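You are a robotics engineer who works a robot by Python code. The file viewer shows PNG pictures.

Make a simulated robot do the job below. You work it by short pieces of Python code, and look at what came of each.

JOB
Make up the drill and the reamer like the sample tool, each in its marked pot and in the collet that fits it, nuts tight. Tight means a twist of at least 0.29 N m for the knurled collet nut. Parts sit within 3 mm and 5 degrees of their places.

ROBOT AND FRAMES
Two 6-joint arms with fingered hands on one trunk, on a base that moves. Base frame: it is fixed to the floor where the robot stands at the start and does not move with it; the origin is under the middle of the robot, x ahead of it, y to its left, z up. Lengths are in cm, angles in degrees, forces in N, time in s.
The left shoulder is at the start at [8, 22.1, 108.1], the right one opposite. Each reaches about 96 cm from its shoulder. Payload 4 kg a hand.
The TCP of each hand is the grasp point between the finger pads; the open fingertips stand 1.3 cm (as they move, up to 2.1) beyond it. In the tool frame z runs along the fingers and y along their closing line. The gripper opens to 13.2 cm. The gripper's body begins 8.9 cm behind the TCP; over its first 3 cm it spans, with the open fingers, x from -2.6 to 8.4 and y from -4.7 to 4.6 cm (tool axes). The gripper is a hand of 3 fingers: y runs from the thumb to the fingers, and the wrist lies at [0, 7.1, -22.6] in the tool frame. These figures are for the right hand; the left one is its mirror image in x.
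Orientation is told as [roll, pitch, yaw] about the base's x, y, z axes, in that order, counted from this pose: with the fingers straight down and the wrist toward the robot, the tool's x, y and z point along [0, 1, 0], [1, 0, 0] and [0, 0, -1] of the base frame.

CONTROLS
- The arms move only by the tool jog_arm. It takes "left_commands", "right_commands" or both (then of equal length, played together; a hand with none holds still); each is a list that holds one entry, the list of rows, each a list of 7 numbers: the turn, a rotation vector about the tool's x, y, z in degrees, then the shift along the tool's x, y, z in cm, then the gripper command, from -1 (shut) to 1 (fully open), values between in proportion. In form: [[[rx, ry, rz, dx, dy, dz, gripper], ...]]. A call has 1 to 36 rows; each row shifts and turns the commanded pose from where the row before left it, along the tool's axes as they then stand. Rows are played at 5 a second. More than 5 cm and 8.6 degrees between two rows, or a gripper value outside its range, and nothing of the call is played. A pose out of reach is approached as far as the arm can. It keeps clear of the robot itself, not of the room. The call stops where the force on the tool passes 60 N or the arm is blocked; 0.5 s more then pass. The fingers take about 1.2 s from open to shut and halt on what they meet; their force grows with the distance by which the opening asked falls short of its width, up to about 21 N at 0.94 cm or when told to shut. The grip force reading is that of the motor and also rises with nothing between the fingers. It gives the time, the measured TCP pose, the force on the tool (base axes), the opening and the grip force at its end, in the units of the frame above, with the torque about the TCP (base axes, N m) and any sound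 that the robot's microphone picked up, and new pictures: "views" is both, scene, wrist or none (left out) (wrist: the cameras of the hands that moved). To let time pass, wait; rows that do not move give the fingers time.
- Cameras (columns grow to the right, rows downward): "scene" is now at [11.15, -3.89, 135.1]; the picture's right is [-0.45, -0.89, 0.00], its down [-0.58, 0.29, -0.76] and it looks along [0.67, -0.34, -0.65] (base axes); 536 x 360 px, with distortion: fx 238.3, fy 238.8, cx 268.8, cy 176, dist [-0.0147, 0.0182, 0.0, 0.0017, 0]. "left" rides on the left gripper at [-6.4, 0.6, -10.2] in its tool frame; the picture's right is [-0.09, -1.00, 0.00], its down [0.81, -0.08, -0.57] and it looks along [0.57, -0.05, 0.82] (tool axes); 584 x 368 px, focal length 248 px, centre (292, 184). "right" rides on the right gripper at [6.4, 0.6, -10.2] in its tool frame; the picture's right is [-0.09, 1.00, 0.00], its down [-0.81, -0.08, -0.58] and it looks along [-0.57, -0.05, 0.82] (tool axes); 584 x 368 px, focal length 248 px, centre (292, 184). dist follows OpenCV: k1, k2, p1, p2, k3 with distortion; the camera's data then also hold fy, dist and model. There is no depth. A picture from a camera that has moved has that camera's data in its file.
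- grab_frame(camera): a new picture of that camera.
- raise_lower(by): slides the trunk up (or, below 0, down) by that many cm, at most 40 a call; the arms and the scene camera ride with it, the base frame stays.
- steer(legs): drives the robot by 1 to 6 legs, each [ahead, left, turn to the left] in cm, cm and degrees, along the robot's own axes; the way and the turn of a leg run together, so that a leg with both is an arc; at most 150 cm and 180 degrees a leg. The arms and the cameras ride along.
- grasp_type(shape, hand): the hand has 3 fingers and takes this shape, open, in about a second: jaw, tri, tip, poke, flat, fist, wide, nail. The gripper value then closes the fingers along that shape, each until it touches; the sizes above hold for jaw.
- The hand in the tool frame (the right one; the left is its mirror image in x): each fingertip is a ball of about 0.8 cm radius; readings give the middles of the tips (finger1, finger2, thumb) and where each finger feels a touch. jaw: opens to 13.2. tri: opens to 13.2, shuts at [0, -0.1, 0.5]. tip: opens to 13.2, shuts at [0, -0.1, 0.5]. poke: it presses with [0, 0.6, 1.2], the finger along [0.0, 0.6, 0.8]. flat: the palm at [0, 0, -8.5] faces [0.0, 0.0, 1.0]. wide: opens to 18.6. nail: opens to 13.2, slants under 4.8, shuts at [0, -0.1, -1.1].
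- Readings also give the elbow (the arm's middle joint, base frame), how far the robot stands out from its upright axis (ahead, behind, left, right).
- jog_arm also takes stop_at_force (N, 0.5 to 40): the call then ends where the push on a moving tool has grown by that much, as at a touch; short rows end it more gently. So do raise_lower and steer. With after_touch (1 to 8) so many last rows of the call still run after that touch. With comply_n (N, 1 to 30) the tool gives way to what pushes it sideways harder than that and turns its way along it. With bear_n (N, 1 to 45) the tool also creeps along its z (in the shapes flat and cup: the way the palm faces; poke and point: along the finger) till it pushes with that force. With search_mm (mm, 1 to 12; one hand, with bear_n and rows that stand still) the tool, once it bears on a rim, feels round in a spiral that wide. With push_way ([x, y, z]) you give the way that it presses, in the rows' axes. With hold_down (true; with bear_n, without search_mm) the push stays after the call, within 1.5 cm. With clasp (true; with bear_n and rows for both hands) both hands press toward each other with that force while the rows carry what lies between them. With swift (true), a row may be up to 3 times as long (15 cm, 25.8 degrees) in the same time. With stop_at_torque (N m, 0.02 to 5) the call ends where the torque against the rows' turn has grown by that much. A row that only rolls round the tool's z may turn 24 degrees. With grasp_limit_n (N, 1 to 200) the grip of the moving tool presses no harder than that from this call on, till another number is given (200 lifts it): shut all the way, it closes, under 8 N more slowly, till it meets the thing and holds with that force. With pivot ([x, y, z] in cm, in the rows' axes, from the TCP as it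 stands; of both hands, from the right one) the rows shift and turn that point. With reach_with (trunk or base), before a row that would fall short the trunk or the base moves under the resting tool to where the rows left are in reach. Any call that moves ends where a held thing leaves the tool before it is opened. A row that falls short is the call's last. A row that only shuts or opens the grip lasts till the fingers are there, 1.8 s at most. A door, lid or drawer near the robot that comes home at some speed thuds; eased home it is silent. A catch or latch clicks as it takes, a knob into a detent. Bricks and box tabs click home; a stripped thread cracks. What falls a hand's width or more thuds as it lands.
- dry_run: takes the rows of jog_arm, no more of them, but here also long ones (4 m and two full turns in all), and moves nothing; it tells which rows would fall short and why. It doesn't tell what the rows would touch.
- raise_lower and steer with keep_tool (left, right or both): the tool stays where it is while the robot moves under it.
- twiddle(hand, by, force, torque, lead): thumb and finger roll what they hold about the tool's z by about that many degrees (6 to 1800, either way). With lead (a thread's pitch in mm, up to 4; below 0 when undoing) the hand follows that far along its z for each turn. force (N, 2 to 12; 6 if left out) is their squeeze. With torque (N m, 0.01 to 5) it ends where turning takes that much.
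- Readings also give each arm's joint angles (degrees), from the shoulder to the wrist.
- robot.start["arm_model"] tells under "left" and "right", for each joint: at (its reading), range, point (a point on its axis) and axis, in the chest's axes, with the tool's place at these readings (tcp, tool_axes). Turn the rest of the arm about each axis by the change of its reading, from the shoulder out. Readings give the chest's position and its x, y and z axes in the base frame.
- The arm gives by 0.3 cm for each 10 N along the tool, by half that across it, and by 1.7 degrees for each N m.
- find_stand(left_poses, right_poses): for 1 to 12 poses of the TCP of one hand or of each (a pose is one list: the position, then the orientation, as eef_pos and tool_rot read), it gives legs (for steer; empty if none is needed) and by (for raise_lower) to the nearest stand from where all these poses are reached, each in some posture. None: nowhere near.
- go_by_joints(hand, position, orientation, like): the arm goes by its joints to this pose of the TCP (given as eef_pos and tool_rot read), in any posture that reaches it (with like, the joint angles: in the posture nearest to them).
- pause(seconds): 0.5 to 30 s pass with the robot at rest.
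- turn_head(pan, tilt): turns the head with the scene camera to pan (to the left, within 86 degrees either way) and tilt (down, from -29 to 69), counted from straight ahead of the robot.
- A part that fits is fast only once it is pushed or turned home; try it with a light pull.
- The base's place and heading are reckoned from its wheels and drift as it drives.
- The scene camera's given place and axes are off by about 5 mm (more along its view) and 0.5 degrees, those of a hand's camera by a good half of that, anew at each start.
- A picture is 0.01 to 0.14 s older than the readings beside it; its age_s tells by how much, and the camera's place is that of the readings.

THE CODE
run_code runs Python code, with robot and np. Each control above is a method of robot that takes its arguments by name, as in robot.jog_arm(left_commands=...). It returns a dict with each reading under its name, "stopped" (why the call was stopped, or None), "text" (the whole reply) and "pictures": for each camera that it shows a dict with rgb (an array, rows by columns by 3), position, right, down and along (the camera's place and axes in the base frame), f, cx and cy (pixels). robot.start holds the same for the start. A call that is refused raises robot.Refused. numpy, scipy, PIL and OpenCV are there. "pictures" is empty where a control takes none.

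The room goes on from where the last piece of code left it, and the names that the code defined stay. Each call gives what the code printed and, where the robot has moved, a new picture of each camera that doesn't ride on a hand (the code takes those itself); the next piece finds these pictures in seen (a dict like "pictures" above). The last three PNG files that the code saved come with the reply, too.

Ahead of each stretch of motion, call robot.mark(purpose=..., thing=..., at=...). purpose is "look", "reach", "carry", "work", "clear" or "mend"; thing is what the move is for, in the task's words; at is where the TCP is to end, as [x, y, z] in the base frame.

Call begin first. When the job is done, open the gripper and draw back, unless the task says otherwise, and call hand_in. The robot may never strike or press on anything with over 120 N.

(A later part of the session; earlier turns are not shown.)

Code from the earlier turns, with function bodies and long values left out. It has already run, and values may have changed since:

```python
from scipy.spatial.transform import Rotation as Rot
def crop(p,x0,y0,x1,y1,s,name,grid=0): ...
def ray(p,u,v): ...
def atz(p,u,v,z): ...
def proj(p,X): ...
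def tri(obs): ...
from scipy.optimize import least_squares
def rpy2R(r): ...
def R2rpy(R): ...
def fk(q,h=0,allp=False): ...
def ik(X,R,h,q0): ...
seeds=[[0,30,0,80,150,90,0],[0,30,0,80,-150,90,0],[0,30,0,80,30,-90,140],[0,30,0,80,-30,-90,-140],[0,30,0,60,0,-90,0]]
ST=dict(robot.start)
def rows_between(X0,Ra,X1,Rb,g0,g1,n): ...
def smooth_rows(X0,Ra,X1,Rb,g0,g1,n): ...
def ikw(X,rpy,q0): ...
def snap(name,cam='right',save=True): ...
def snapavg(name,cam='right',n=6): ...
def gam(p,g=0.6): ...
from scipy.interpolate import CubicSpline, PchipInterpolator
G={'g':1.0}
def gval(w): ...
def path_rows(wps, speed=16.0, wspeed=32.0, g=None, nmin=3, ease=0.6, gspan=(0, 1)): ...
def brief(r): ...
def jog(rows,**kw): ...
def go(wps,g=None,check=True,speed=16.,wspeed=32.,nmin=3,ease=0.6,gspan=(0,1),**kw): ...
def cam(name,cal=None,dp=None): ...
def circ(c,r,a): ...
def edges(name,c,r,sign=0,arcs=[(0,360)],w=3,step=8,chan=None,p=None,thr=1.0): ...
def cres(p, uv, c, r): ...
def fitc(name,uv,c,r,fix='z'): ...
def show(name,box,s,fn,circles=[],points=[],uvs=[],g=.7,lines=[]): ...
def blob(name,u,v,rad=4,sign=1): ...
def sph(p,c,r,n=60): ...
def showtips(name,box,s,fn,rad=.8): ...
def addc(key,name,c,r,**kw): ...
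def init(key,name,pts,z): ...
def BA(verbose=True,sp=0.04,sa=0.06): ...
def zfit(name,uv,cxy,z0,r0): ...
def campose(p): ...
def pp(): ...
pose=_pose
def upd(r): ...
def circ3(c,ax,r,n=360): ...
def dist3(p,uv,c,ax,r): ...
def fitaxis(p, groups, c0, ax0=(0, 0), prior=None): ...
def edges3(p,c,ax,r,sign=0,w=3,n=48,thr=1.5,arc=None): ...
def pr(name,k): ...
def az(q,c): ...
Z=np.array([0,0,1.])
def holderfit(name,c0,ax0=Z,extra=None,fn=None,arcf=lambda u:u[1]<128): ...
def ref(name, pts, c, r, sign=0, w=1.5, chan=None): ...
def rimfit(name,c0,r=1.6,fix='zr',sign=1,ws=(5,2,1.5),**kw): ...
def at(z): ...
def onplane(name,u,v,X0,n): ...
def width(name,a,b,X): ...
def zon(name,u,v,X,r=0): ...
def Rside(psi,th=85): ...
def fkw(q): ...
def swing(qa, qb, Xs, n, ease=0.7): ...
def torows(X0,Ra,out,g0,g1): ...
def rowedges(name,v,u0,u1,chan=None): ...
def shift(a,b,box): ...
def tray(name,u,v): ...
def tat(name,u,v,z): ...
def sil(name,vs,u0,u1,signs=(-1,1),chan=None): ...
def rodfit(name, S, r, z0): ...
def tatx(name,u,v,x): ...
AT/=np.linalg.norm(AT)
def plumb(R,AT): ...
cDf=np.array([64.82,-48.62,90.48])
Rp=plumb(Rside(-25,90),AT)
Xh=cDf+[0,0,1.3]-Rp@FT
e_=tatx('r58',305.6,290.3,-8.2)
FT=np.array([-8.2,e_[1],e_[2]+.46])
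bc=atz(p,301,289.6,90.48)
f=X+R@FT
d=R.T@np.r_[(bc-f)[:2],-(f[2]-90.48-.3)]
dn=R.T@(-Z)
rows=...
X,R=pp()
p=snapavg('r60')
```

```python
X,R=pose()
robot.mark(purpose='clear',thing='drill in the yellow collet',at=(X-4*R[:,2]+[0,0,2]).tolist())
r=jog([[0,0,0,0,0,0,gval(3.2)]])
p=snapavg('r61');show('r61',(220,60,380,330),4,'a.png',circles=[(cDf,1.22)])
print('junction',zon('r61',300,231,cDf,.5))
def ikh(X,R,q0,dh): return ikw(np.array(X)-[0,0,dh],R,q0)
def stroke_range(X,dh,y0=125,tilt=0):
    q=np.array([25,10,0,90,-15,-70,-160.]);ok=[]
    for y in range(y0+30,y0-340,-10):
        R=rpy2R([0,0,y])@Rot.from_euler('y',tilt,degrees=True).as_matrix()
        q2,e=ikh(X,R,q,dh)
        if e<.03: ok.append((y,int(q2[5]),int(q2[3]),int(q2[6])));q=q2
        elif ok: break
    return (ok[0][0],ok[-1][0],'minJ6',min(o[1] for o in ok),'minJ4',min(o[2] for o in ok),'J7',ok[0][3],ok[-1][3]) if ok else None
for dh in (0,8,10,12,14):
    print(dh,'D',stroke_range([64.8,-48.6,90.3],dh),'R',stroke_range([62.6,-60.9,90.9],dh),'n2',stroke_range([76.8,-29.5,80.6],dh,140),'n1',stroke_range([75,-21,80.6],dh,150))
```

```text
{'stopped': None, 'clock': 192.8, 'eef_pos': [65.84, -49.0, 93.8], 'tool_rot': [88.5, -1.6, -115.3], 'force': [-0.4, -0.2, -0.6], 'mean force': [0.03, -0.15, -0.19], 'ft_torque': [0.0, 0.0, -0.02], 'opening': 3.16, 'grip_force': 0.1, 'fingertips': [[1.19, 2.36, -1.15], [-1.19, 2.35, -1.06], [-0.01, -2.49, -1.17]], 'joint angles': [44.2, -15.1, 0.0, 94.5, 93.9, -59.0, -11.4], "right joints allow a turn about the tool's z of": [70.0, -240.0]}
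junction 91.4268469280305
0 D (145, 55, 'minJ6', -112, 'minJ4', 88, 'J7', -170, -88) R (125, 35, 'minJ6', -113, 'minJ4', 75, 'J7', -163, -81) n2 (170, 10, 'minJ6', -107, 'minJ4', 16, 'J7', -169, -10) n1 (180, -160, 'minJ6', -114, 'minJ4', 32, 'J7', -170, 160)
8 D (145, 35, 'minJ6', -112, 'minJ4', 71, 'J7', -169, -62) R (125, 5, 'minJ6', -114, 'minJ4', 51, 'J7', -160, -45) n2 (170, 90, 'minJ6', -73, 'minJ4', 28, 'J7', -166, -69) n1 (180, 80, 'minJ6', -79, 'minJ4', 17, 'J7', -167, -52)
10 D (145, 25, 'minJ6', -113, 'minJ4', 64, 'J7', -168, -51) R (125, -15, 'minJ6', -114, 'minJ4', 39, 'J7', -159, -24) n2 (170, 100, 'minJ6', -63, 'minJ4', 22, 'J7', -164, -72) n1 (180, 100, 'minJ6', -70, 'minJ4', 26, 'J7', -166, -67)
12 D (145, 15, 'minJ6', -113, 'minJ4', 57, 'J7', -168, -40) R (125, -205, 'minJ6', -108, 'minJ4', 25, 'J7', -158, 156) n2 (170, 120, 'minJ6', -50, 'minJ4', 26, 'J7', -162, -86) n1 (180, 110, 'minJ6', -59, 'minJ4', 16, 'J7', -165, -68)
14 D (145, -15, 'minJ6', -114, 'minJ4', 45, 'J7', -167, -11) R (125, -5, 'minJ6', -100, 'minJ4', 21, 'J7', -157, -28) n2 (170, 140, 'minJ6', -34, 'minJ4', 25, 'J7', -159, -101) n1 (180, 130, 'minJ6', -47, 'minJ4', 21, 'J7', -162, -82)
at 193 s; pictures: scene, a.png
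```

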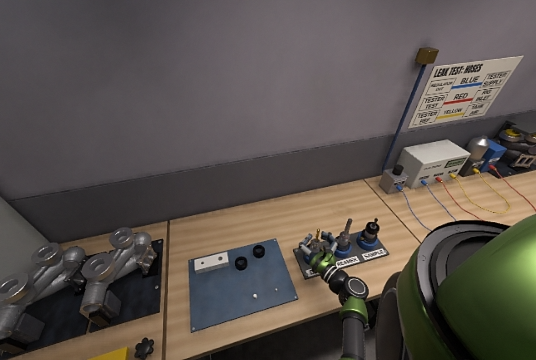

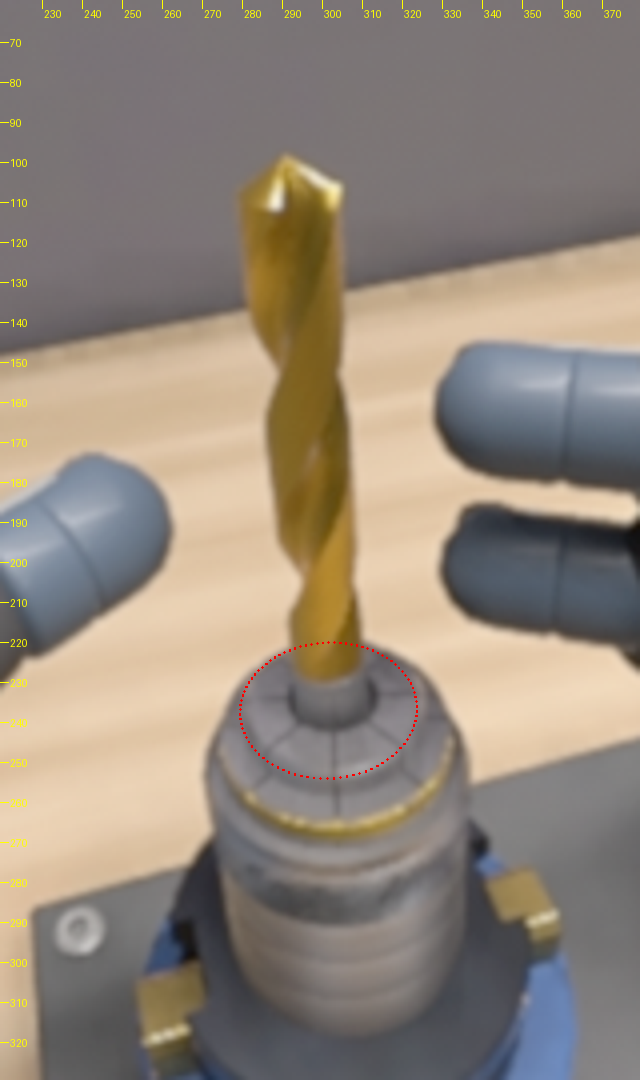

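```python
HS=np.array([[0,.5,-13.3,5],[0,4,-18,5],[0,7.1,-22.6,6],[6.4,.6,-11,2.5],[0,-7.2,-5,1.5],[0,-5.5,-9,1.8],[0,-4.5,-2,1.2],[1.2,7,-6,1.5],[-1.2,7,-6,1.5],[1.2,4.8,-2,1.2],[-1.2,4.8,-2,1.2],[0,-3,0,1.1],[1.2,3,0,1.1],[-1.2,3,0,1.1]])
OB={'drill':([64.82,-48.6],98,.5),'reamer':([62.56,-60.92],99.1,.8),'sample':([60.3,-73.2],95,.8),'hD':([64.82,-48.6],90.5,2.5),'hR':([62.56,-60.92],90.5,2.5),'hS':([60.3,-73.2],90.5,2.6),'blk':([80,-11],81.7,7),'table':([70,-30],79.9,40)}
def clear(out,q0,skip=()):
    q=np.array(q0,float);res={};emax=0
    for i,(Xi,Ri) in enumerate(out):
        q,e=ikw(Xi,Ri,q);emax=max(emax,e);pts=fkw(q)[2]
        C=np.vstack([np.c_[Xi+HS[:,:3]@Ri.T,HS[:,3]],[[*(pts[3]*(1-t)+pts[5]*t),r] for t,r in((0,7),(.3,5),(.6,4.5),(1,7))]])
        for k,(xy,zt,r) in OB.items():
            if k in skip: continue
            dh=np.maximum(np.linalg.norm(C[:,:2]-xy,axis=1)-r,0);dv=np.maximum(C[:,2]-zt,0);d=(np.hypot(dh,dv)-C[:,3]).min()
            if k not in res or d<res[k][0]: res[k]=(round(float(d),1),i)
    print('ik err',round(emax,2),res,q.round())
def rows2out(rows):
    X,R=pose();out=[]
    for r in rows:
        X=X+R@np.array(r[3:6]);R=R@Rot.from_rotvec(np.radians(r[:3])).as_matrix();out.append((X,R))
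    return out
p=cam('r34');n2c,_,e,uv=rimfit('r34',[76.7,-29.6,81],1.3,sign=1,ws=(5,2),arcs=[(-90,90)]);print(n2c,e)
show('r34',(80,110,280,230),5,'a.png',circles=[(n2c,1.3),(n2c,2.25)],uvs=uv)
X,R=pose();qa=np.array(ST['right_joint angles'])
Xb=np.array([76.7,-29.6,86.5]);Rb=rpy2R([0,0,125]);qb,e=ikw(Xb,Rb,seeds[3])
Xm=np.array([68,-31,97]);qm,e=ikw(Xm,Rside(-12,80),qa);print(qm.round(),qb.round())
def multi(keys,n,ease=.6):
    # keys: (t, position, joints for the orientation)
    X0,Ra=pose();T=[0]+[k[0] for k in keys];q0=np.array(ST['right_joint angles'])
    fx=PchipInterpolator(T,np.array([X0]+[k[1] for k in keys],float));fq=PchipInterpolator(T,np.array([q0]+[k[2] for k in keys],float))
    Ea=Rot.from_matrix(Ra@fkw(q0)[1].T).as_rotvec();out=[]
    for i in range(1,n+1):
        t=i/n;t=(1-ease)*t+ease*(3*t*t-2*t**3);out.append((fx(t),Rot.from_rotvec(Ea*(1-t)).as_matrix()@fkw(fq(t))[1]))
    return X0,Ra,out
X1=X-3.6*R[:,2]+[0,0,1.5];q1,_=ikw(X1,R,qa)
X0,Ra,out=multi([(.09,X1,q1),(.3,Xm,qm),(.65,[75,-26,97],(qm+qb)/2),(1,Xb,qb)],36,.3);rows=torows(X0,Ra,out,G['g'],G['g'])
print(np.linalg.norm(rows[:,:3],axis=1).max(),np.linalg.norm(rows[:,3:6],axis=1).max());clear(out[3:],qa)
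```

```text
[ 77.   -29.85  81.  ] 0.14068024262808004
[ 16. -23.   0. 111.  81. -45.  11.] [  -4.   18.    0.   81.  -34.  -78. -120.]
13.29398711373451 3.098507664784233
ik err 0.0 {'drill': (1.4, 2), 'reamer': (8.6, 0), 'sample': (20.2, 0), 'hD': (2.9, 0), 'hR': (7.8, 0), 'hS': (18.8, 0), 'blk': (9.1, 32), 'table': (5.5, 32)} [  -4.   18.    0.   81.  -34.  -78. -120.]
at 193 s; pictures: a.png
```

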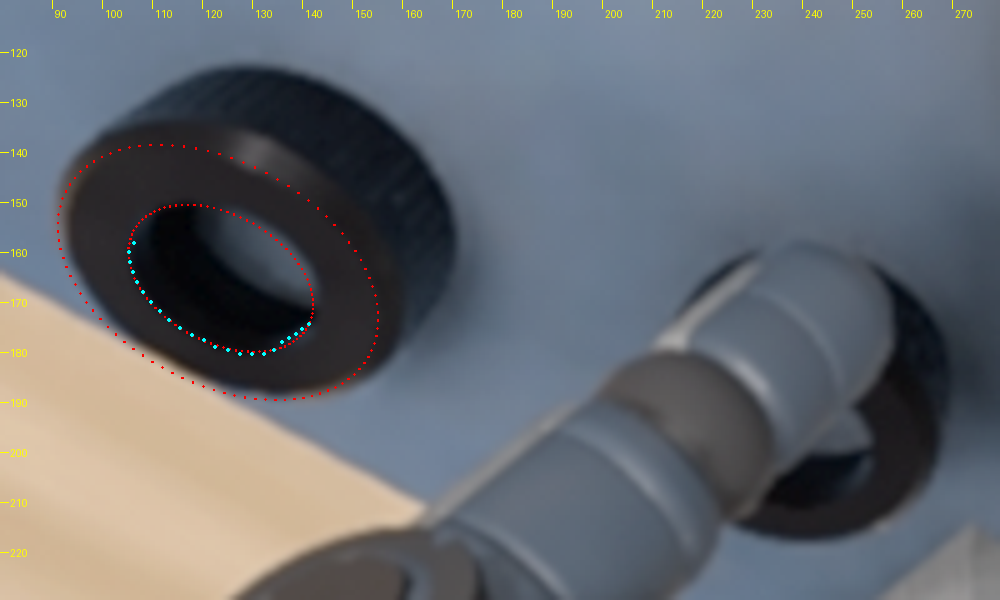

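```python
Xb=np.array([76.7,-29.6,86.3]);Rb=rpy2R([0,0,148]);qb,e=ikw(Xb,Rb,seeds[3])
X1=X-4.8*R[:,2]+[0,0,1.5];q1,_=ikw(X1,R,qa);Xm=np.array([66,-32,97]);qm,e=ikw(Xm,Rside(-15,80),qa)
X0,Ra,out=multi([(.08,X1,q1),(.24,Xm,qm),(.62,[75,-26,97],(qm+qb)/2),(1,Xb,qb)],48,.2);rows=torows(X0,Ra,out,G['g'],G['g'])
rot=np.linalg.norm(rows[:,:3],axis=1);print(rot.max(),np.linalg.norm(rows[:,3:6],axis=1).max());clear(out[3:],qa)
# even out the rows along the path so that none is too long
def resample(X0,Ra,out,maxrot=8.2,maxd=3.5):
    Xs=np.array([X0]+[o[0] for o in out]);Rs_=Rot.from_matrix([Ra]+[o[1] for o in out])
    c=np.maximum(np.degrees((Rs_[:-1].inv()*Rs_[1:]).magnitude())/maxrot,np.linalg.norm(np.diff(Xs,axis=0),axis=1)/maxd)+1e-6
    s=np.r_[0,np.cumsum(c)];n=int(np.ceil(s[-1]))+2;w=np.r_[.45,.8,np.ones(n-4),.8,.45];t=np.minimum(np.cumsum(w)/w.sum()*s[-1],s[-1])
    from scipy.spatial.transform import Slerp
    Rr=Slerp(s,Rs_)(t).as_matrix();Xr=np.array([np.interp(t,s,Xs[:,k]) for k in range(3)]).T
    return list(zip(Xr,Rr))
o2=resample(X0,Ra,out);rows=torows(X0,Ra,o2,G['g'],G['g']);print(len(rows),np.linalg.norm(rows[:,:3],axis=1).max())
robot.mark(purpose='reach',thing='collet nut for the drill',at=[76.7,-29.6,80.7])
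k=len(rows) if len(rows)<=36 else 8
assert 'every row is in reach' in robot.dry_run(right_commands=[rows[:36].tolist()])['text']
r=jog(rows[:k].tolist())
if k<len(rows) and not r['stopped']: r=jog(rows[k:].tolist())
r=upd(robot.grasp_type(shape='tip',hand='right'));G['g']=1.0;brief(r)
X,R=pp();p=snapavg('r62');show('r62',(150,40,450,260),4,'a.png',g=.5,circles=[([76.7,-29.6,81],1.3)])
```

```text
9.326982696139124 2.6073724004546084
ik err 0.0 {'drill': (2.6, 2), 'reamer': (9.2, 0), 'sample': (20.5, 0), 'hD': (3.2, 0), 'hR': (8.2, 0), 'hS': (19.1, 0), 'blk': (9.7, 43), 'table': (5.3, 44)} [  -1.   15.    0.   85.  -23.  -67. -144.]
38 7.987160791668261
Traceback (most recent call last):
  File "code105", line 17, in <module>
    assert 'every row is in reach' in robot.dry_run(right_commands=[rows[:36].tolist()])['text']
           ^^^^^^^^^^^^^^^^^^^^^^^^^^^^^^^^^^^^^^^^^^^^^^^^^^^^^^^^^^^^^^^^^^^^^^^^^^^^^^^^^^^^^
AssertionError
at 193 s; pictures: scene
```

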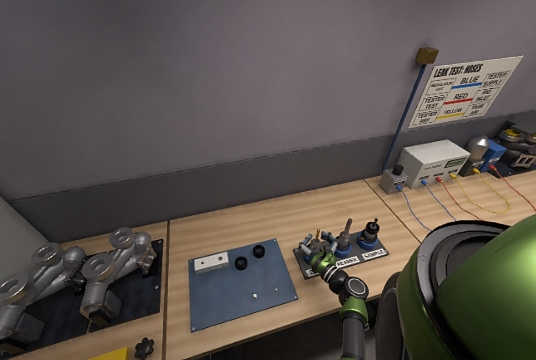

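```python
print(robot.dry_run(right_commands=[rows[:36].tolist()])['text'])
q=qa
for i,(Xi,Ri) in enumerate(o2[:20]):
    q,e=ikw(Xi,Ri,q);print(i+1,Xi.round(1),q.round(),fkw(q)[2][3].round())
```

```text
right hand would fall short: row 3, 4, 5, 6 (row 3: the arm would meet the robot's body; short by 0.7 cm and 0.0 degrees; another posture of the arm reaches the last pose; with reach_with the robot looks for a place from which the rows are in reach)
right fingertips at the last pose, as now bent (base frame): [[74.0, -28.5, 88.7], [75.3, -26.6, 89.0], [78.5, -30.4, 88.8]]
1 [ 64.5 -48.9  94.3] [ 46. -17.   0.  96.  93. -60. -11.] [ 18. -22. 105.]
2 [ 62.1 -47.8  95.1] [ 48. -21.   0. 101.  92. -63. -10.] [ 17. -20. 105.]
3 [ 61.9 -44.7  95.9] [ 44. -24.   0. 105.  91. -60.  -7.] [ 15. -19. 106.]
4 [ 62.7 -41.4  96.3] [ 38. -26.   0. 109.  90. -55.  -3.] [ 13. -19. 106.]
5 [ 63.6 -38.2  96.6] [ 31. -27.   0. 111.  88. -51.   2.] [ 11. -20. 107.]
6 [ 64.7 -34.9  96.8] [ 23. -27.   0. 113.  86. -46.   6.] [ 10. -22. 107.]
7 [ 66.1 -31.9  97. ] [ 17. -26.   0. 113.  81. -43.  11.] [ 10. -23. 107.]
8 [ 67.5 -30.5  97. ] [ 14. -25.   0. 112.  75. -43.   9.] [ 11. -24. 106.]
9 [ 68.4 -29.7  97. ] [ 13. -23.   0. 111.  72. -43.   4.] [ 12. -24. 106.]
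10 [ 69.2 -29.   97. ] [ 13. -22.   0. 110.  69. -44.  -1.] [ 13. -25. 106.]
11 [ 69.9 -28.5  97. ] [ 13. -21.   0. 109.  66. -46.  -7.] [ 14. -25. 105.]
12 [ 70.5 -28.1  97. ] [ 13. -19.   0. 107.  64. -47. -13.] [ 14. -25. 105.]
13 [ 71.1 -27.7  97. ] [ 14. -18.   0. 106.  61. -48. -19.] [ 15. -25. 105.]
14 [ 71.7 -27.4  97. ] [ 14. -17.   0. 105.  59. -50. -25.] [ 16. -25. 105.]
15 [ 72.2 -27.1  97. ] [ 15. -15.   0. 104.  56. -52. -32.] [ 17. -25. 105.]
16 [ 72.7 -26.8  97. ] [ 16. -14.   0. 103.  54. -53. -38.] [ 18. -26. 105.]
17 [ 73.2 -26.6  97. ] [ 17. -12.   0. 103.  51. -55. -44.] [ 19. -26. 104.]
18 [ 73.6 -26.4  97. ] [ 18. -11.   0. 102.  48. -57. -50.] [ 20. -26. 104.]
19 [ 74.  -26.3  97. ] [ 18.  -9.   0. 102.  46. -58. -55.] [ 21. -26. 104.]
20 [ 74.3 -26.2  97. ] [ 19.  -8.   0. 102.  43. -60. -61.] [ 22. -27. 104.]
at 193 s; pictures: scene
```

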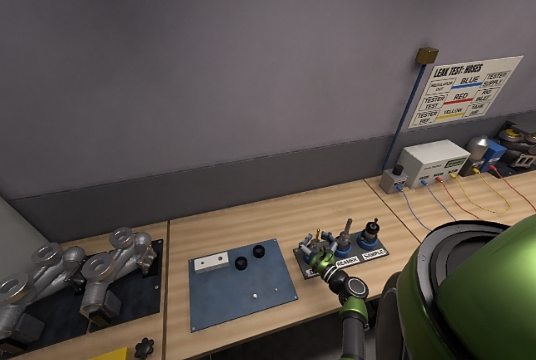

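```python
X1=X+[-.3,0,7.4];q1,_=ikw(X1,R,qa);Xm=np.array([73,-33,101.5]);qm,e=ikw(Xm,Rside(-15,78),qa)
X0,Ra,out=multi([(.1,X1,q1),(.26,Xm,qm),(.62,[76.5,-27,98],(qm+qb)/2),(1,Xb,qb)],60,0)
o2=resample(X0,Ra,out,8.45,4.2);rows=torows(X0,Ra,o2,G['g'],G['g']);print(len(rows),np.linalg.norm(rows[:,:3],axis=1).max(),np.linalg.norm(rows[:,3:6],axis=1).max());clear(o2,qa)
t=robot.dry_run(right_commands=[rows[:36].tolist()])['text'];print(t)
assert 'every row is in reach' in t
robot.mark(purpose='reach',thing='collet nut for the drill',at=[76.7,-29.6,80.7])
k=len(rows) if len(rows)<=36 else 3
r=jog(rows[:k].tolist())
if k<len(rows) and not r['stopped']: r=jog(rows[k:].tolist())
r=upd(robot.grasp_type(shape='tip',hand='right'));G['g']=1.0;brief(r)
X,R=pp();p=snapavg('r62');show('r62',(150,40,450,260),4,'a.png',g=.5,circles=[([76.7,-29.6,81],1.3)])
```

```text
38 8.12489665388019 4.0385139737666575
ik err 0.0 {'drill': (1.3, 3), 'reamer': (6.4, 1), 'sample': (18.3, 0), 'hD': (3.0, 0), 'hR': (6.0, 0), 'hS': (17.0, 0), 'blk': (9.7, 36), 'table': (5.3, 37)} [  -1.   15.    0.   85.  -23.  -67. -144.]
every row is in reach
right fingertips at the last pose, as now bent (base frame): [[74.0, -28.6, 88.6], [75.3, -26.7, 89.0], [78.5, -30.6, 88.8]]
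{'stopped': None, 'clock': 194.0, 'eef_pos': [66.0, -47.78, 101.21], 'tool_rot': [86.1, -1.0, -114.3], 'force': [0.0, -0.2, -0.2], 'ft_torque': [0.0, 0.0, -0.01], 'opening': 3.16, 'grip_force': 0.2, 'fingertips': [[1.18, 2.4, -1.04], [-1.19, 2.35, -1.06], [-0.01, -2.49, -1.17]], 'joint angles': [42.9, -17.9, 0.0, 110.9, 84.0, -58.8, 7.4], "right joints allow a turn about the tool's z of": [80.0, -250.0]}
{'stopped': None, 'clock': 201.7, 'eef_pos': [76.73, -29.54, 86.29], 'tool_rot': [-0.1, 0.1, 148.0], 'force': [0.1, 0.5, -0.2], 'ft_torque': [0.03, -0.03, 0.0], 'opening': 3.2, 'grip_force': 0.0, 'fingertips': [[1.18, 2.4, -1.04], [-1.19, 2.35, -1.06], [-0.01, -2.49, -1.17]], 'joint angles': [-1.5, 14.3, 0.0, 86.0, -22.7, -66.9, -143.7], "right joints allow a turn about the tool's z of": [90.0, -20.0]}
{'stopped': None, 'clock': 202.6, 'eef_pos': [76.71, -29.54, 86.28], 'tool_rot': [-0.1, 0.1, 148.0], 'force': [0.3, -0.4, 0.5], 'ft_torque': [0.01, 0.01, -0.01], 'opening': 12.92, 'grip_force': 0.1, 'fingertips': [[1.09, 7.17, 0.42], [-1.15, 7.26, 0.58], [-0.01, -7.09, 0.58]], 'joint angles': [-1.4, 14.3, 0.0, 86.0, -22.7, -66.8, -143.7]}
true [ 76.65 -29.45  86.24] [ -0.23   0.1  147.96]
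at 203 s; pictures: scene, a.png
```

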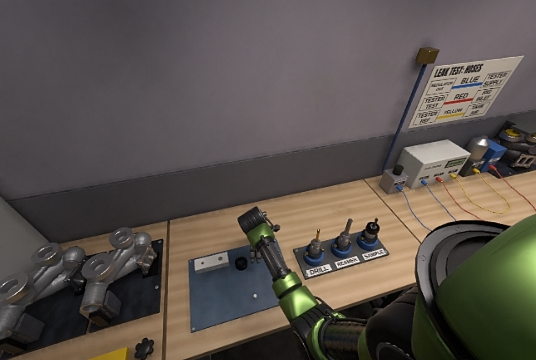

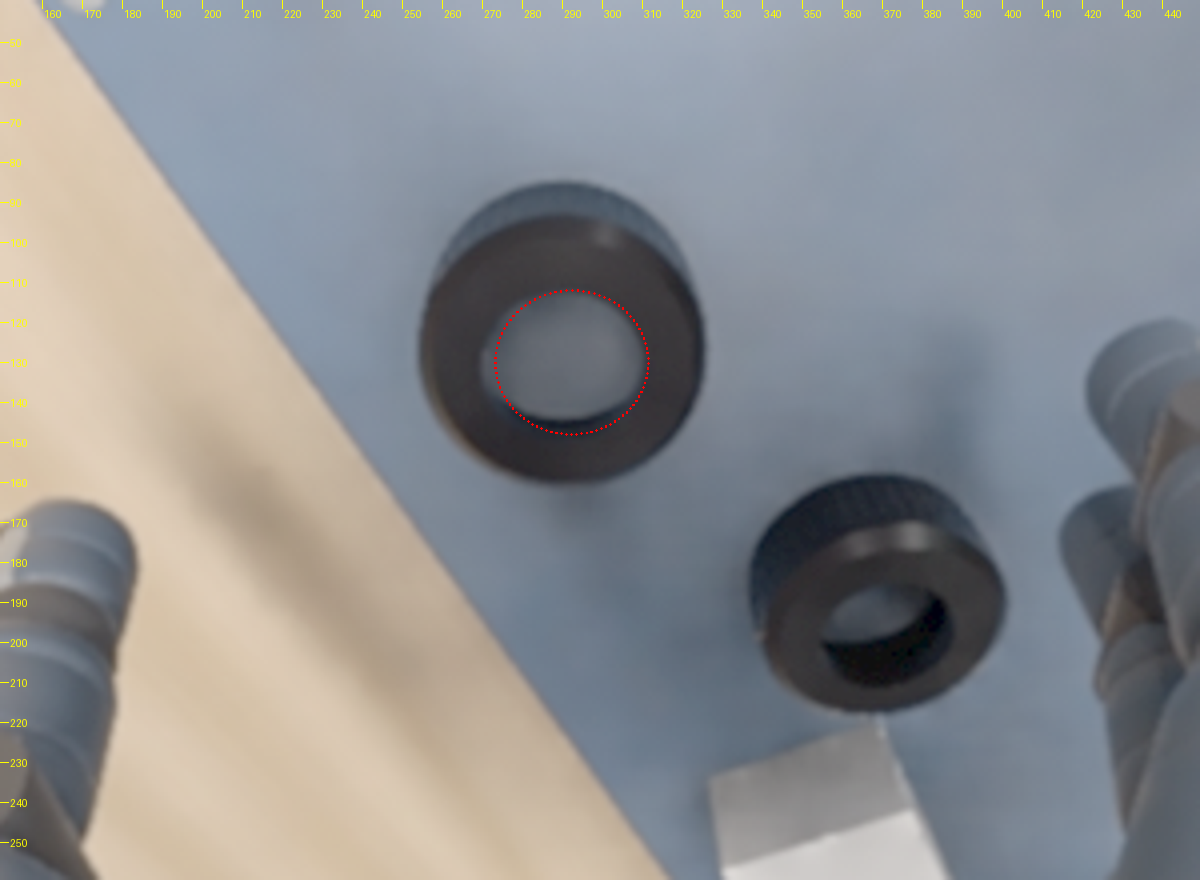

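```python
def nutfit(name,c0,near,far,zb=None):
    p=cam(name);c=np.array(c0,float)
    for w in(4,2,1.5):
        u1=edges(name,c-[0,0,2.2],2.5,sign=1,w=w,arcs=[(near-55,near+55)],step=7);u2=edges(name,c-[0,0,.26],2.5,sign=1,w=w,arcs=[(far-110,far-35),(far+35,far+110)],step=7)
        s=least_squares(lambda v:np.r_[cres(p,u1,np.r_[v[:2],c[2]-2.2],v[2]),cres(p,u2,np.r_[v[:2],c[2]-.26],v[2])],[c[0],c[1],2.5],loss='soft_l1',f_scale=.3);c[:2]=s.x[:2]
    print(name,c,'r',s.x[2].round(2),np.median(np.abs(s.fun)).round(2));return c,np.vstack([u1,u2])
N2,u2=nutfit('r62',[76.75,-29.75,81.05],238,58)
p=cam('r62');N1,u1=nutfit('r62',atz(p,371,197,81.05),258,78)
show('r62',(240,70,420,230),6,'a.png',g=.5,uvs=np.vstack([u1,u2]),circles=[(N2,1.36),(N1,1.36)])
R=rpy2R([0,0,148]);Xg=np.array([N2[0],N2[1],80.65])-R@[0,.12,0]
go([(Xg+[0,0,2.6],R)],g=gval(7),speed=5)
r=go([(Xg,R)],g=gval(6.4),speed=4,stop_at_force=3)
assert not r['stopped']
r=jog([[0,0,0,0,0,0,-1]]*3,grasp_limit_n=12)
X,R=pp();p=snapavg('r63');show('r63',(200,100,400,250),5,'b.png',g=.5,circles=[(N2,1.36),(N2-[0,0,.26],2.5)])
```

```text
r62 [ 76.84 -29.69  81.05] r 2.49 0.09
r62 [ 75.17 -21.11  81.05] r 2.47 0.11
{'stopped': None, 'clock': 204.1, 'eef_pos': [76.94, -29.8, 83.38], 'tool_rot': [-0.1, 0.1, 148.0], 'force': [0.0, -0.2, -0.5], 'ft_torque': [0.0, -0.02, 0.03], 'opening': 7.43, 'grip_force': 4.6, 'fingertips': [[1.27, 4.51, 0.5], [-1.21, 4.52, 0.51], [0.04, -4.55, 0.41]], 'joint angles': [-1.1, 14.6, 0.0, 80.8, -23.4, -62.2, -141.9], "right joints allow a turn about the tool's z of": [110.0, -20.0]}
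{'stopped': None, 'clock': 205.6, 'eef_pos': [76.86, -29.76, 80.79], 'tool_rot': [0.0, -0.1, 148.3], 'force': [0.7, -0.2, 0.1], 'ft_torque': [0.0, 0.0, -0.01], 'opening': 6.52, 'grip_force': 0.0, 'fingertips': [[1.18, 4.07, 0.47], [-1.18, 4.12, 0.49], [-0.03, -4.27, 0.39]], 'joint angles': [-1.1, 14.9, 0.0, 76.1, -24.1, -58.1, -140.4], "right joints allow a turn about the tool's z of": [320.0, -20.0]}
{'stopped': None, 'clock': 207.6, 'eef_pos': [76.88, -29.77, 80.76], 'tool_rot': [0.0, 0.0, 148.3], 'force': [1.3, 0.9, 0.2], 'mean force': [-0.17, -0.03, -0.16], 'ft_torque': [0.0, -0.01, -0.02], 'opening': 4.28, 'grip_force': 11.8, 'fingertips': [[1.19, 3.01, 0.41], [-1.2, 2.83, 0.47], [0.01, -2.98, 0.38]], 'touch': [[1.06, 2.48, 0.47], [-0.85, 2.37, 0.45], [-0.07, -2.32, 0.37]], 'joint angles': [-1.1, 14.9, 0.0, 76.1, -24.1, -58.1, -140.4], "right joints allow a turn about the tool's z of": [320.0, -20.0]}
true [ 76.98 -29.79  80.75] [ -0.16  -0.04 148.47]
at 208 s; pictures: scene, a.png, b.png
```

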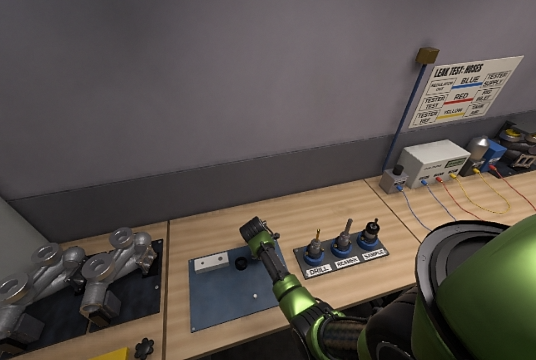

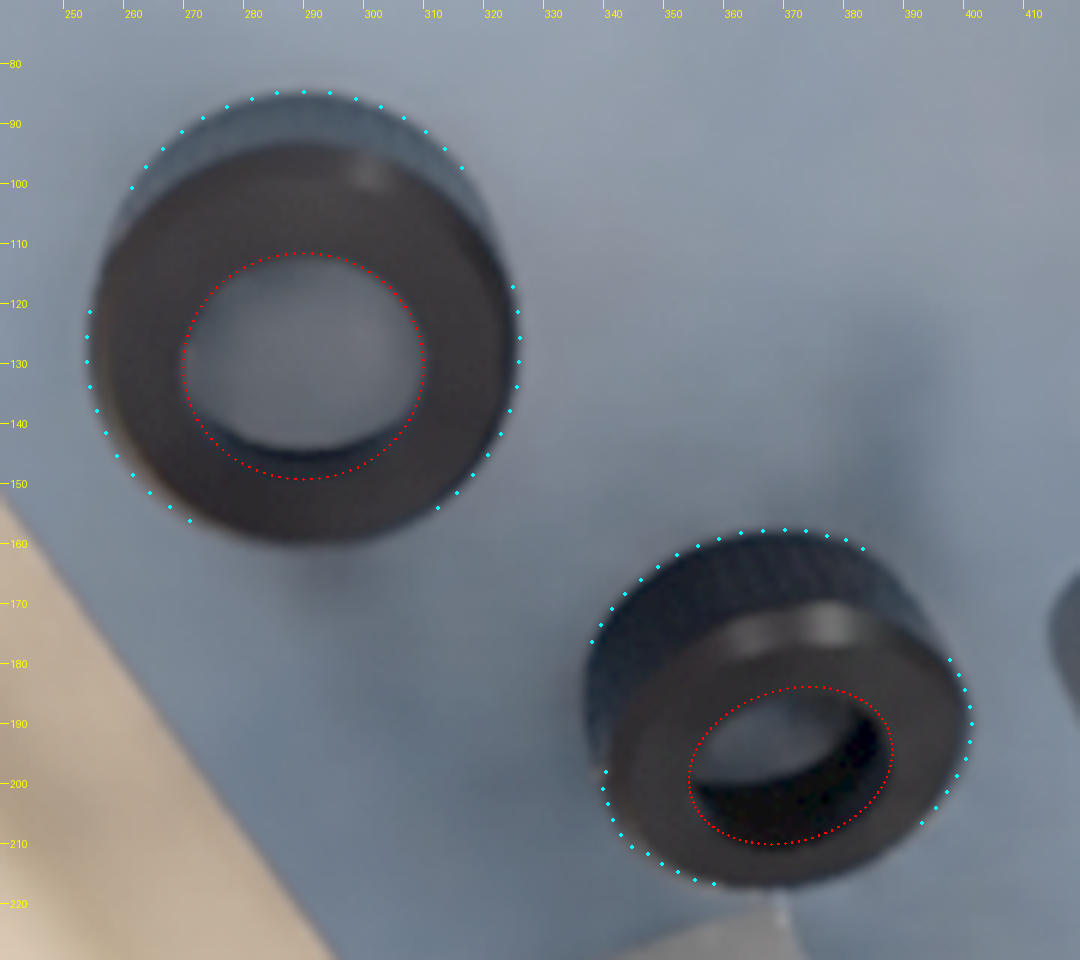

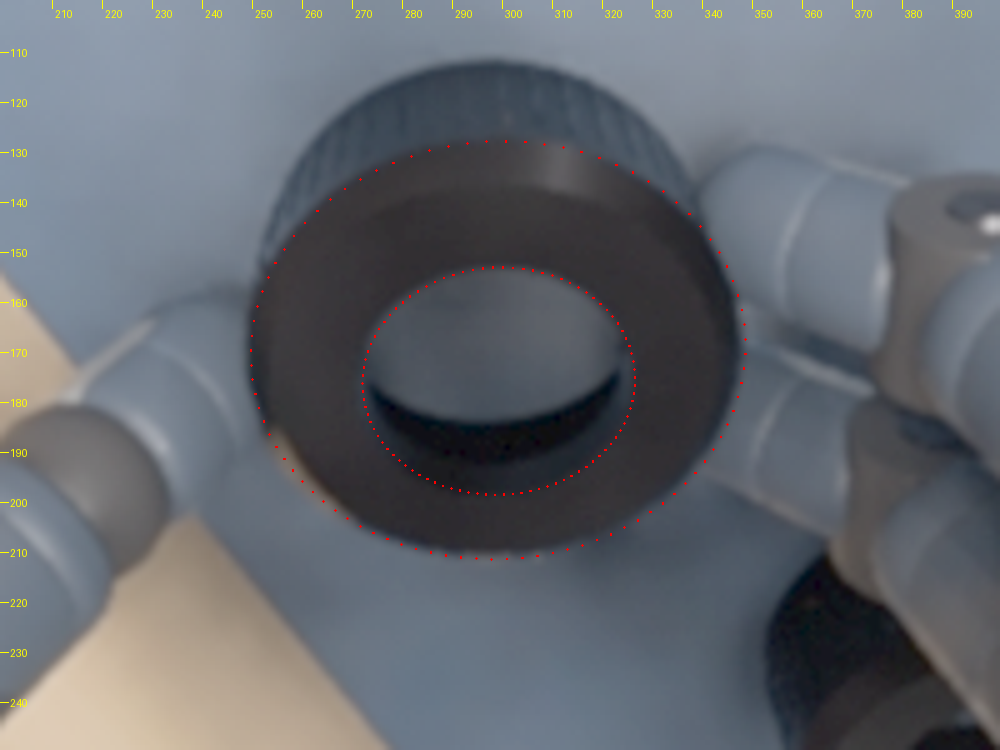

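```python
X,R=pose();NT=np.array([0,.13,-.3]);Rp=rpy2R([0,0,136]);Xh=np.array([cDf[0],cDf[1],101.2])-Rp@NT
robot.mark(purpose='carry',thing='collet nut over the drill onto its holder',at=[Xh[0],Xh[1],91])
r=go([(X+[0,0,3],R),([71,-38,97.5],rpy2R([0,0,142])),([66.3,-46,101.4],rpy2R([0,0,137])),(Xh,Rp)],speed=14,ease=.8)
X,R=pp();p=snapavg('r64');show('r64',(220,40,380,230),6,'a.png',g=.6,circles=[(cDf,1.22),(X+R@NT,1.36)],lines=[(cDf,cDf+[0,0,7.5])])
```

```text
{'stopped': None, 'clock': 210.6, 'eef_pos': [64.84, -48.58, 101.12], 'tool_rot': [0.5, 0.0, 135.8], 'force': [0.6, -0.4, -1.2], 'ft_torque': [-0.01, -0.01, 0.02], 'opening': 4.28, 'grip_force': 11.9, 'fingertips': [[1.19, 3.01, 0.41], [-1.2, 2.83, 0.47], [0.01, -2.98, 0.38]], 'touch': [[1.02, 2.44, 0.55], [-0.93, 2.27, 0.45], [0.03, -2.28, 0.41]], 'joint angles': [24.5, 10.8, 0.0, 116.9, -13.0, -89.5, -164.8], "right joints allow a turn about the tool's z of": [60.0, 0.0]}
true [ 64.85 -48.9  100.98] [  0.6   -0.01 135.92]
at 211 s; pictures: scene, a.png
```

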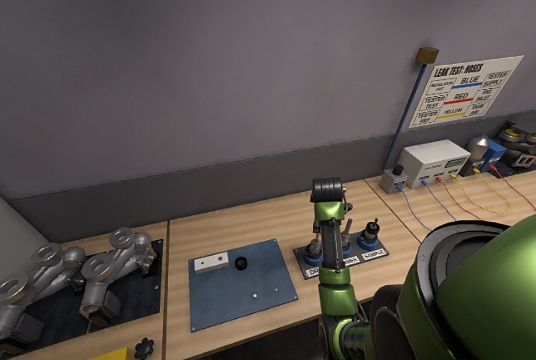

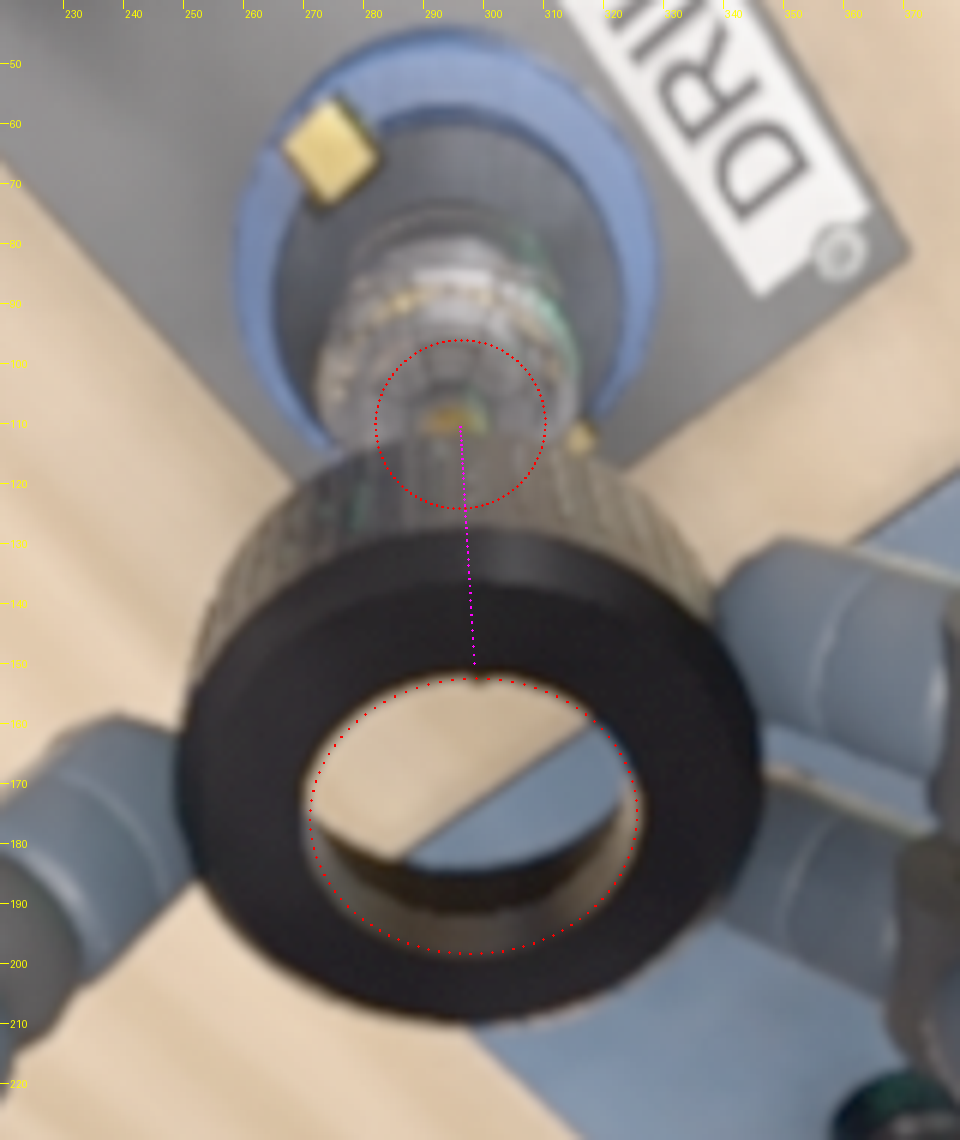

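```python
p=cam('r64');cc=atz(p,294.3,108.7,90.48);print(cc)
Rp=rpy2R([0,0,136]);Xh=np.array([cc[0],cc[1],94.3])-Rp@NT
r=go([(Xh+[0,0,4],Rp),(Xh,Rp)],speed=6)
X,R=pp();p=snapavg('r65');p=cam('r65')
uv=edges('r65',[cc[0],cc[1],82.52],4.0,sign=0,w=3,chan=[-.5,0,1],arcs=[(130,235),(285,320)],step=6);pc,rr,e=fitc('r65',uv,[cc[0],cc[1],82.52],4);print('pot',pc,rr,e)
uv2=edges('r65',[cc[0],cc[1],82.8],3.12,sign=1,w=3,chan=[-.5,0,1],arcs=[(130,235),(285,320)],step=6);fc,rr,e=fitc('r65',uv2,[cc[0],cc[1],82.8],3.12);print('flange',fc,rr,e)
print('nut',X+R@NT)
show('r65',(220,40,380,230),6,'a.png',g=.6,circles=[(X+R@NT,1.36),([cc[0],cc[1],87.8],1.96)],uvs=np.vstack([uv,uv2]))
```

```text
[ 64.8  -48.86  90.48]
{'stopped': None, 'clock': 212.4, 'eef_pos': [65.0, -48.74, 94.1], 'tool_rot': [0.0, 0.1, 135.8], 'force': [-1.0, -0.1, -2.2], 'ft_torque': [-0.02, 0.0, -0.02], 'opening': 4.28, 'grip_force': 11.7, 'fingertips': [[1.19, 3.01, 0.41], [-1.2, 2.83, 0.47], [0.01, -2.98, 0.38]], 'touch': [[1.04, 2.53, 0.49], [-0.86, 2.27, 0.51], [-0.03, -2.28, 0.4]], 'joint angles': [24.6, 6.2, 0.0, 110.2, -12.8, -78.1, -162.0], "right joints allow a turn about the tool's z of": [70.0, -10.0]}
true [ 64.99 -48.66  94.15] [ -0.16   0.19 135.86]
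pot [ 64.81 -48.62  82.52] 4.0014978186419174 0.29507606666946556
flange [ 64.92 -48.56  82.8 ] 3.1842918148872155 0.32841080727156
nut [ 64.9  -48.57  94.45]
at 212 s; pictures: scene, a.png
```

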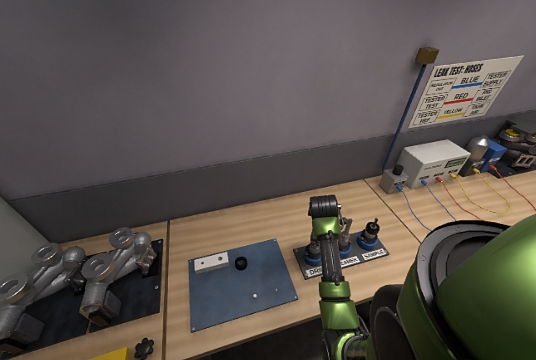

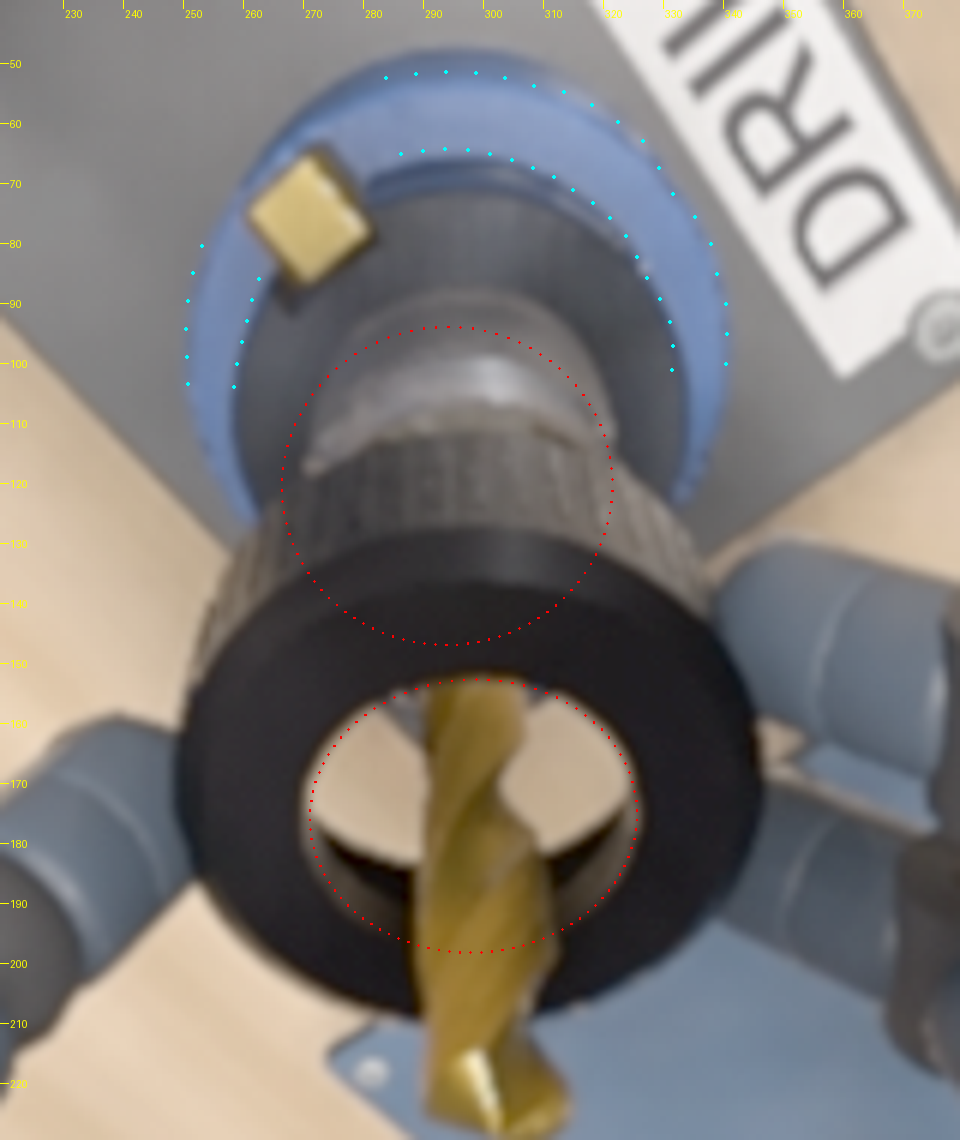

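```python
r=go([(X+[-.02,0,-4.3],rpy2R([0,0,135.9]))],speed=2.2,ease=0,stop_at_force=4)
X,R=pp();print('nut top',X+R@NT);p=snapavg('r66');show('r66',(220,40,380,330),4,'a.png',g=.6);print(ST['last'])
```

```text
{'stopped': "stopped in row 10 (right hand): the force on the tool changed by as much as was asked; the commanded pose now lies on the row's line, as far along as the tool got", 'clock': 215.0, 'eef_pos': [65.06, -48.48, 90.65], 'tool_rot': [0.0, 0.1, 135.8], 'force': [-0.5, -0.3, -0.1], 'ft_torque': [0.01, 0.01, 0.01], 'opening': 4.27, 'grip_force': 11.9, 'fingertips': [[1.19, 3.01, 0.41], [-1.21, 2.82, 0.56], [0.0, -3.05, 0.44]], 'touch': [[0.97, 2.41, 0.43], [-0.91, 2.28, 0.46], [-0.03, -2.4, 0.31]], 'joint angles': [24.4, 4.5, 0.0, 106.1, -13.3, -72.5, -160.5], "right joints allow a turn about the tool's z of": [80.0, -10.0], 'stopped in row 10 (right hand)': "the force on the tool changed by as much as was asked; the commanded pose now lies on the row's line, as far along as the tool got"}
true [ 64.96 -48.48  90.58] [ -0.11   0.17 135.91]
nut top [ 64.87 -48.39  90.88]
clock: 215.0
left_eef_pos: [44.51, 40.26, 87.58]
left_tool_rot: [10.6, -26.6, -2.5]
left_force: [0.5, 0.1, -1.1]
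left_ft_torque: [-0.03, 0.0, 0.02]
left_opening: 13.19
left_grip_force: 0.1
left_shape: jaw
left_fingertips: [[-1.21, 7.43, 0.57], [1.18, 7.34, 0.48], [0.01, -7.5, 0.41]]
left_joint angles: [47.6, -18.2, 0.0, 123.9, -16.5, -107.6, -49.1]
left_elbow: [17.59, 11.19, 105.02]
right_eef_pos: [65.06, -48.48, 90.65]
right_tool_rot: [0.0, 0.1, 135.8]
right_force: [-0.5, -0.3, -0.1]
right_ft_torque: [0.01, 0.01, 0.01]
right_opening: 4.27
right_grip_force: 11.9
right_shape: tip
right_fingertips: [[1.19, 3.01, 0.41], [-1.21, 2.82, 0.56], [0.0, -3.05, 0.44]]
right_touch: [[0.97, 2.41, 0.43], [-0.91, 2.28, 0.46], [-0.03, -2.4, 0.31]]
right_joint angles: [24.4, 4.5, 0.0, 106.1, -13.3, -72.5, -160.5]
right_elbow: [29.09, -29.61, 104.63]
right joints allow a turn about the tool's z of: [80.0, -10.0]
trunk travel left (down, up): [-67.1, 16.9]
robot x, y, heading: [15.1, -5.06, 0.2]
stands out: [55.5, 29.0, 47.8, 50.2]
chest position: [15.36, -5.02, 141.84]
chest axes: [[1.0, 0.0006, -0.0014], [-0.0006, 1.0, 0.0003], [0.0014, -0.0003, 1.0]]
head pan, tilt: [-26.8, 40.8]
stopped in row 10 (right hand): the force on the tool changed by as much as was asked; the commanded pose now lies on the row's line, as far along as the tool got
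at 215 s; pictures: scene, a.png
```

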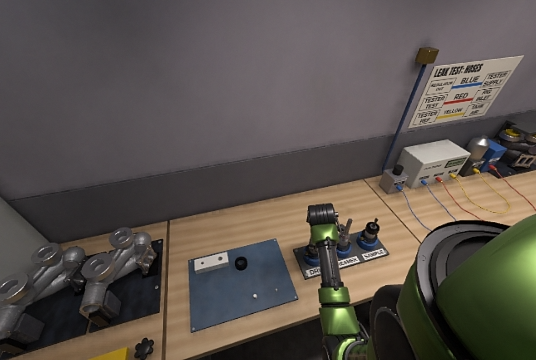

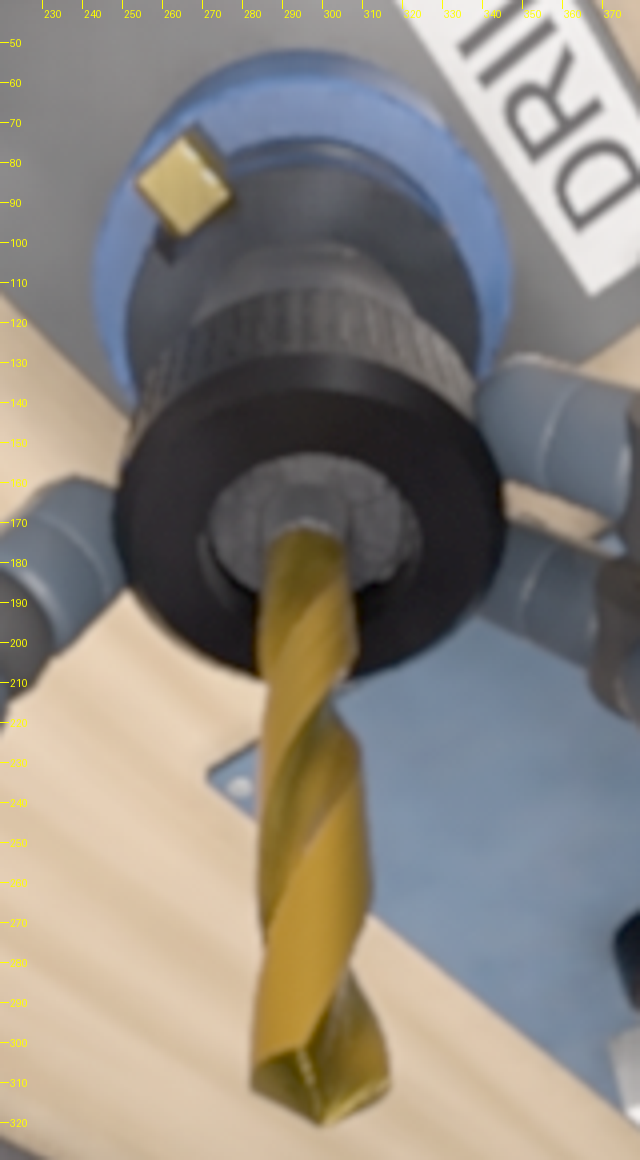

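```python
robot.mark(purpose='work',thing='screw down the collet nut on the drill holder',at=[X[0],X[1],90.15])
r=jog([[0,0,0,0,0,0,-1]]+[[0,0,a,0,0,0,-1] for a in(6,12,15,15,15,9)],bear_n=3,stop_at_torque=.25,pivot=[0,.12,0])
X,R=pp();print('nut top',X+R@NT);p=snapavg('r67');show('r67',(220,40,380,330),4,'a.png',g=.6)
```

```text
{'stopped': None, 'clock': 217.0, 'eef_pos': [64.76, -48.8, 90.51], 'tool_rot': [-0.3, 0.1, 63.9], 'force': [2.1, -3.6, 1.6], 'ft_torque': [0.02, -0.01, 0.05], 'opening': 4.31, 'grip_force': 11.7, 'fingertips': [[1.16, 2.92, 0.36], [-1.21, 2.82, 0.56], [0.0, -3.05, 0.44]], 'touch': [[1.05, 2.45, 0.47], [-0.89, 2.29, 0.49], [-0.01, -2.39, 0.48]], 'joint angles': [18.9, 14.8, 0.0, 92.6, -42.2, -107.6, -95.9], "right joints allow a turn about the tool's z of": [10.0, -80.0]}
true [ 64.88 -48.73  90.49] [-0.38  0.17 63.97]
nut top [ 64.93 -48.62  90.79]
at 217 s; pictures: scene, a.png
```

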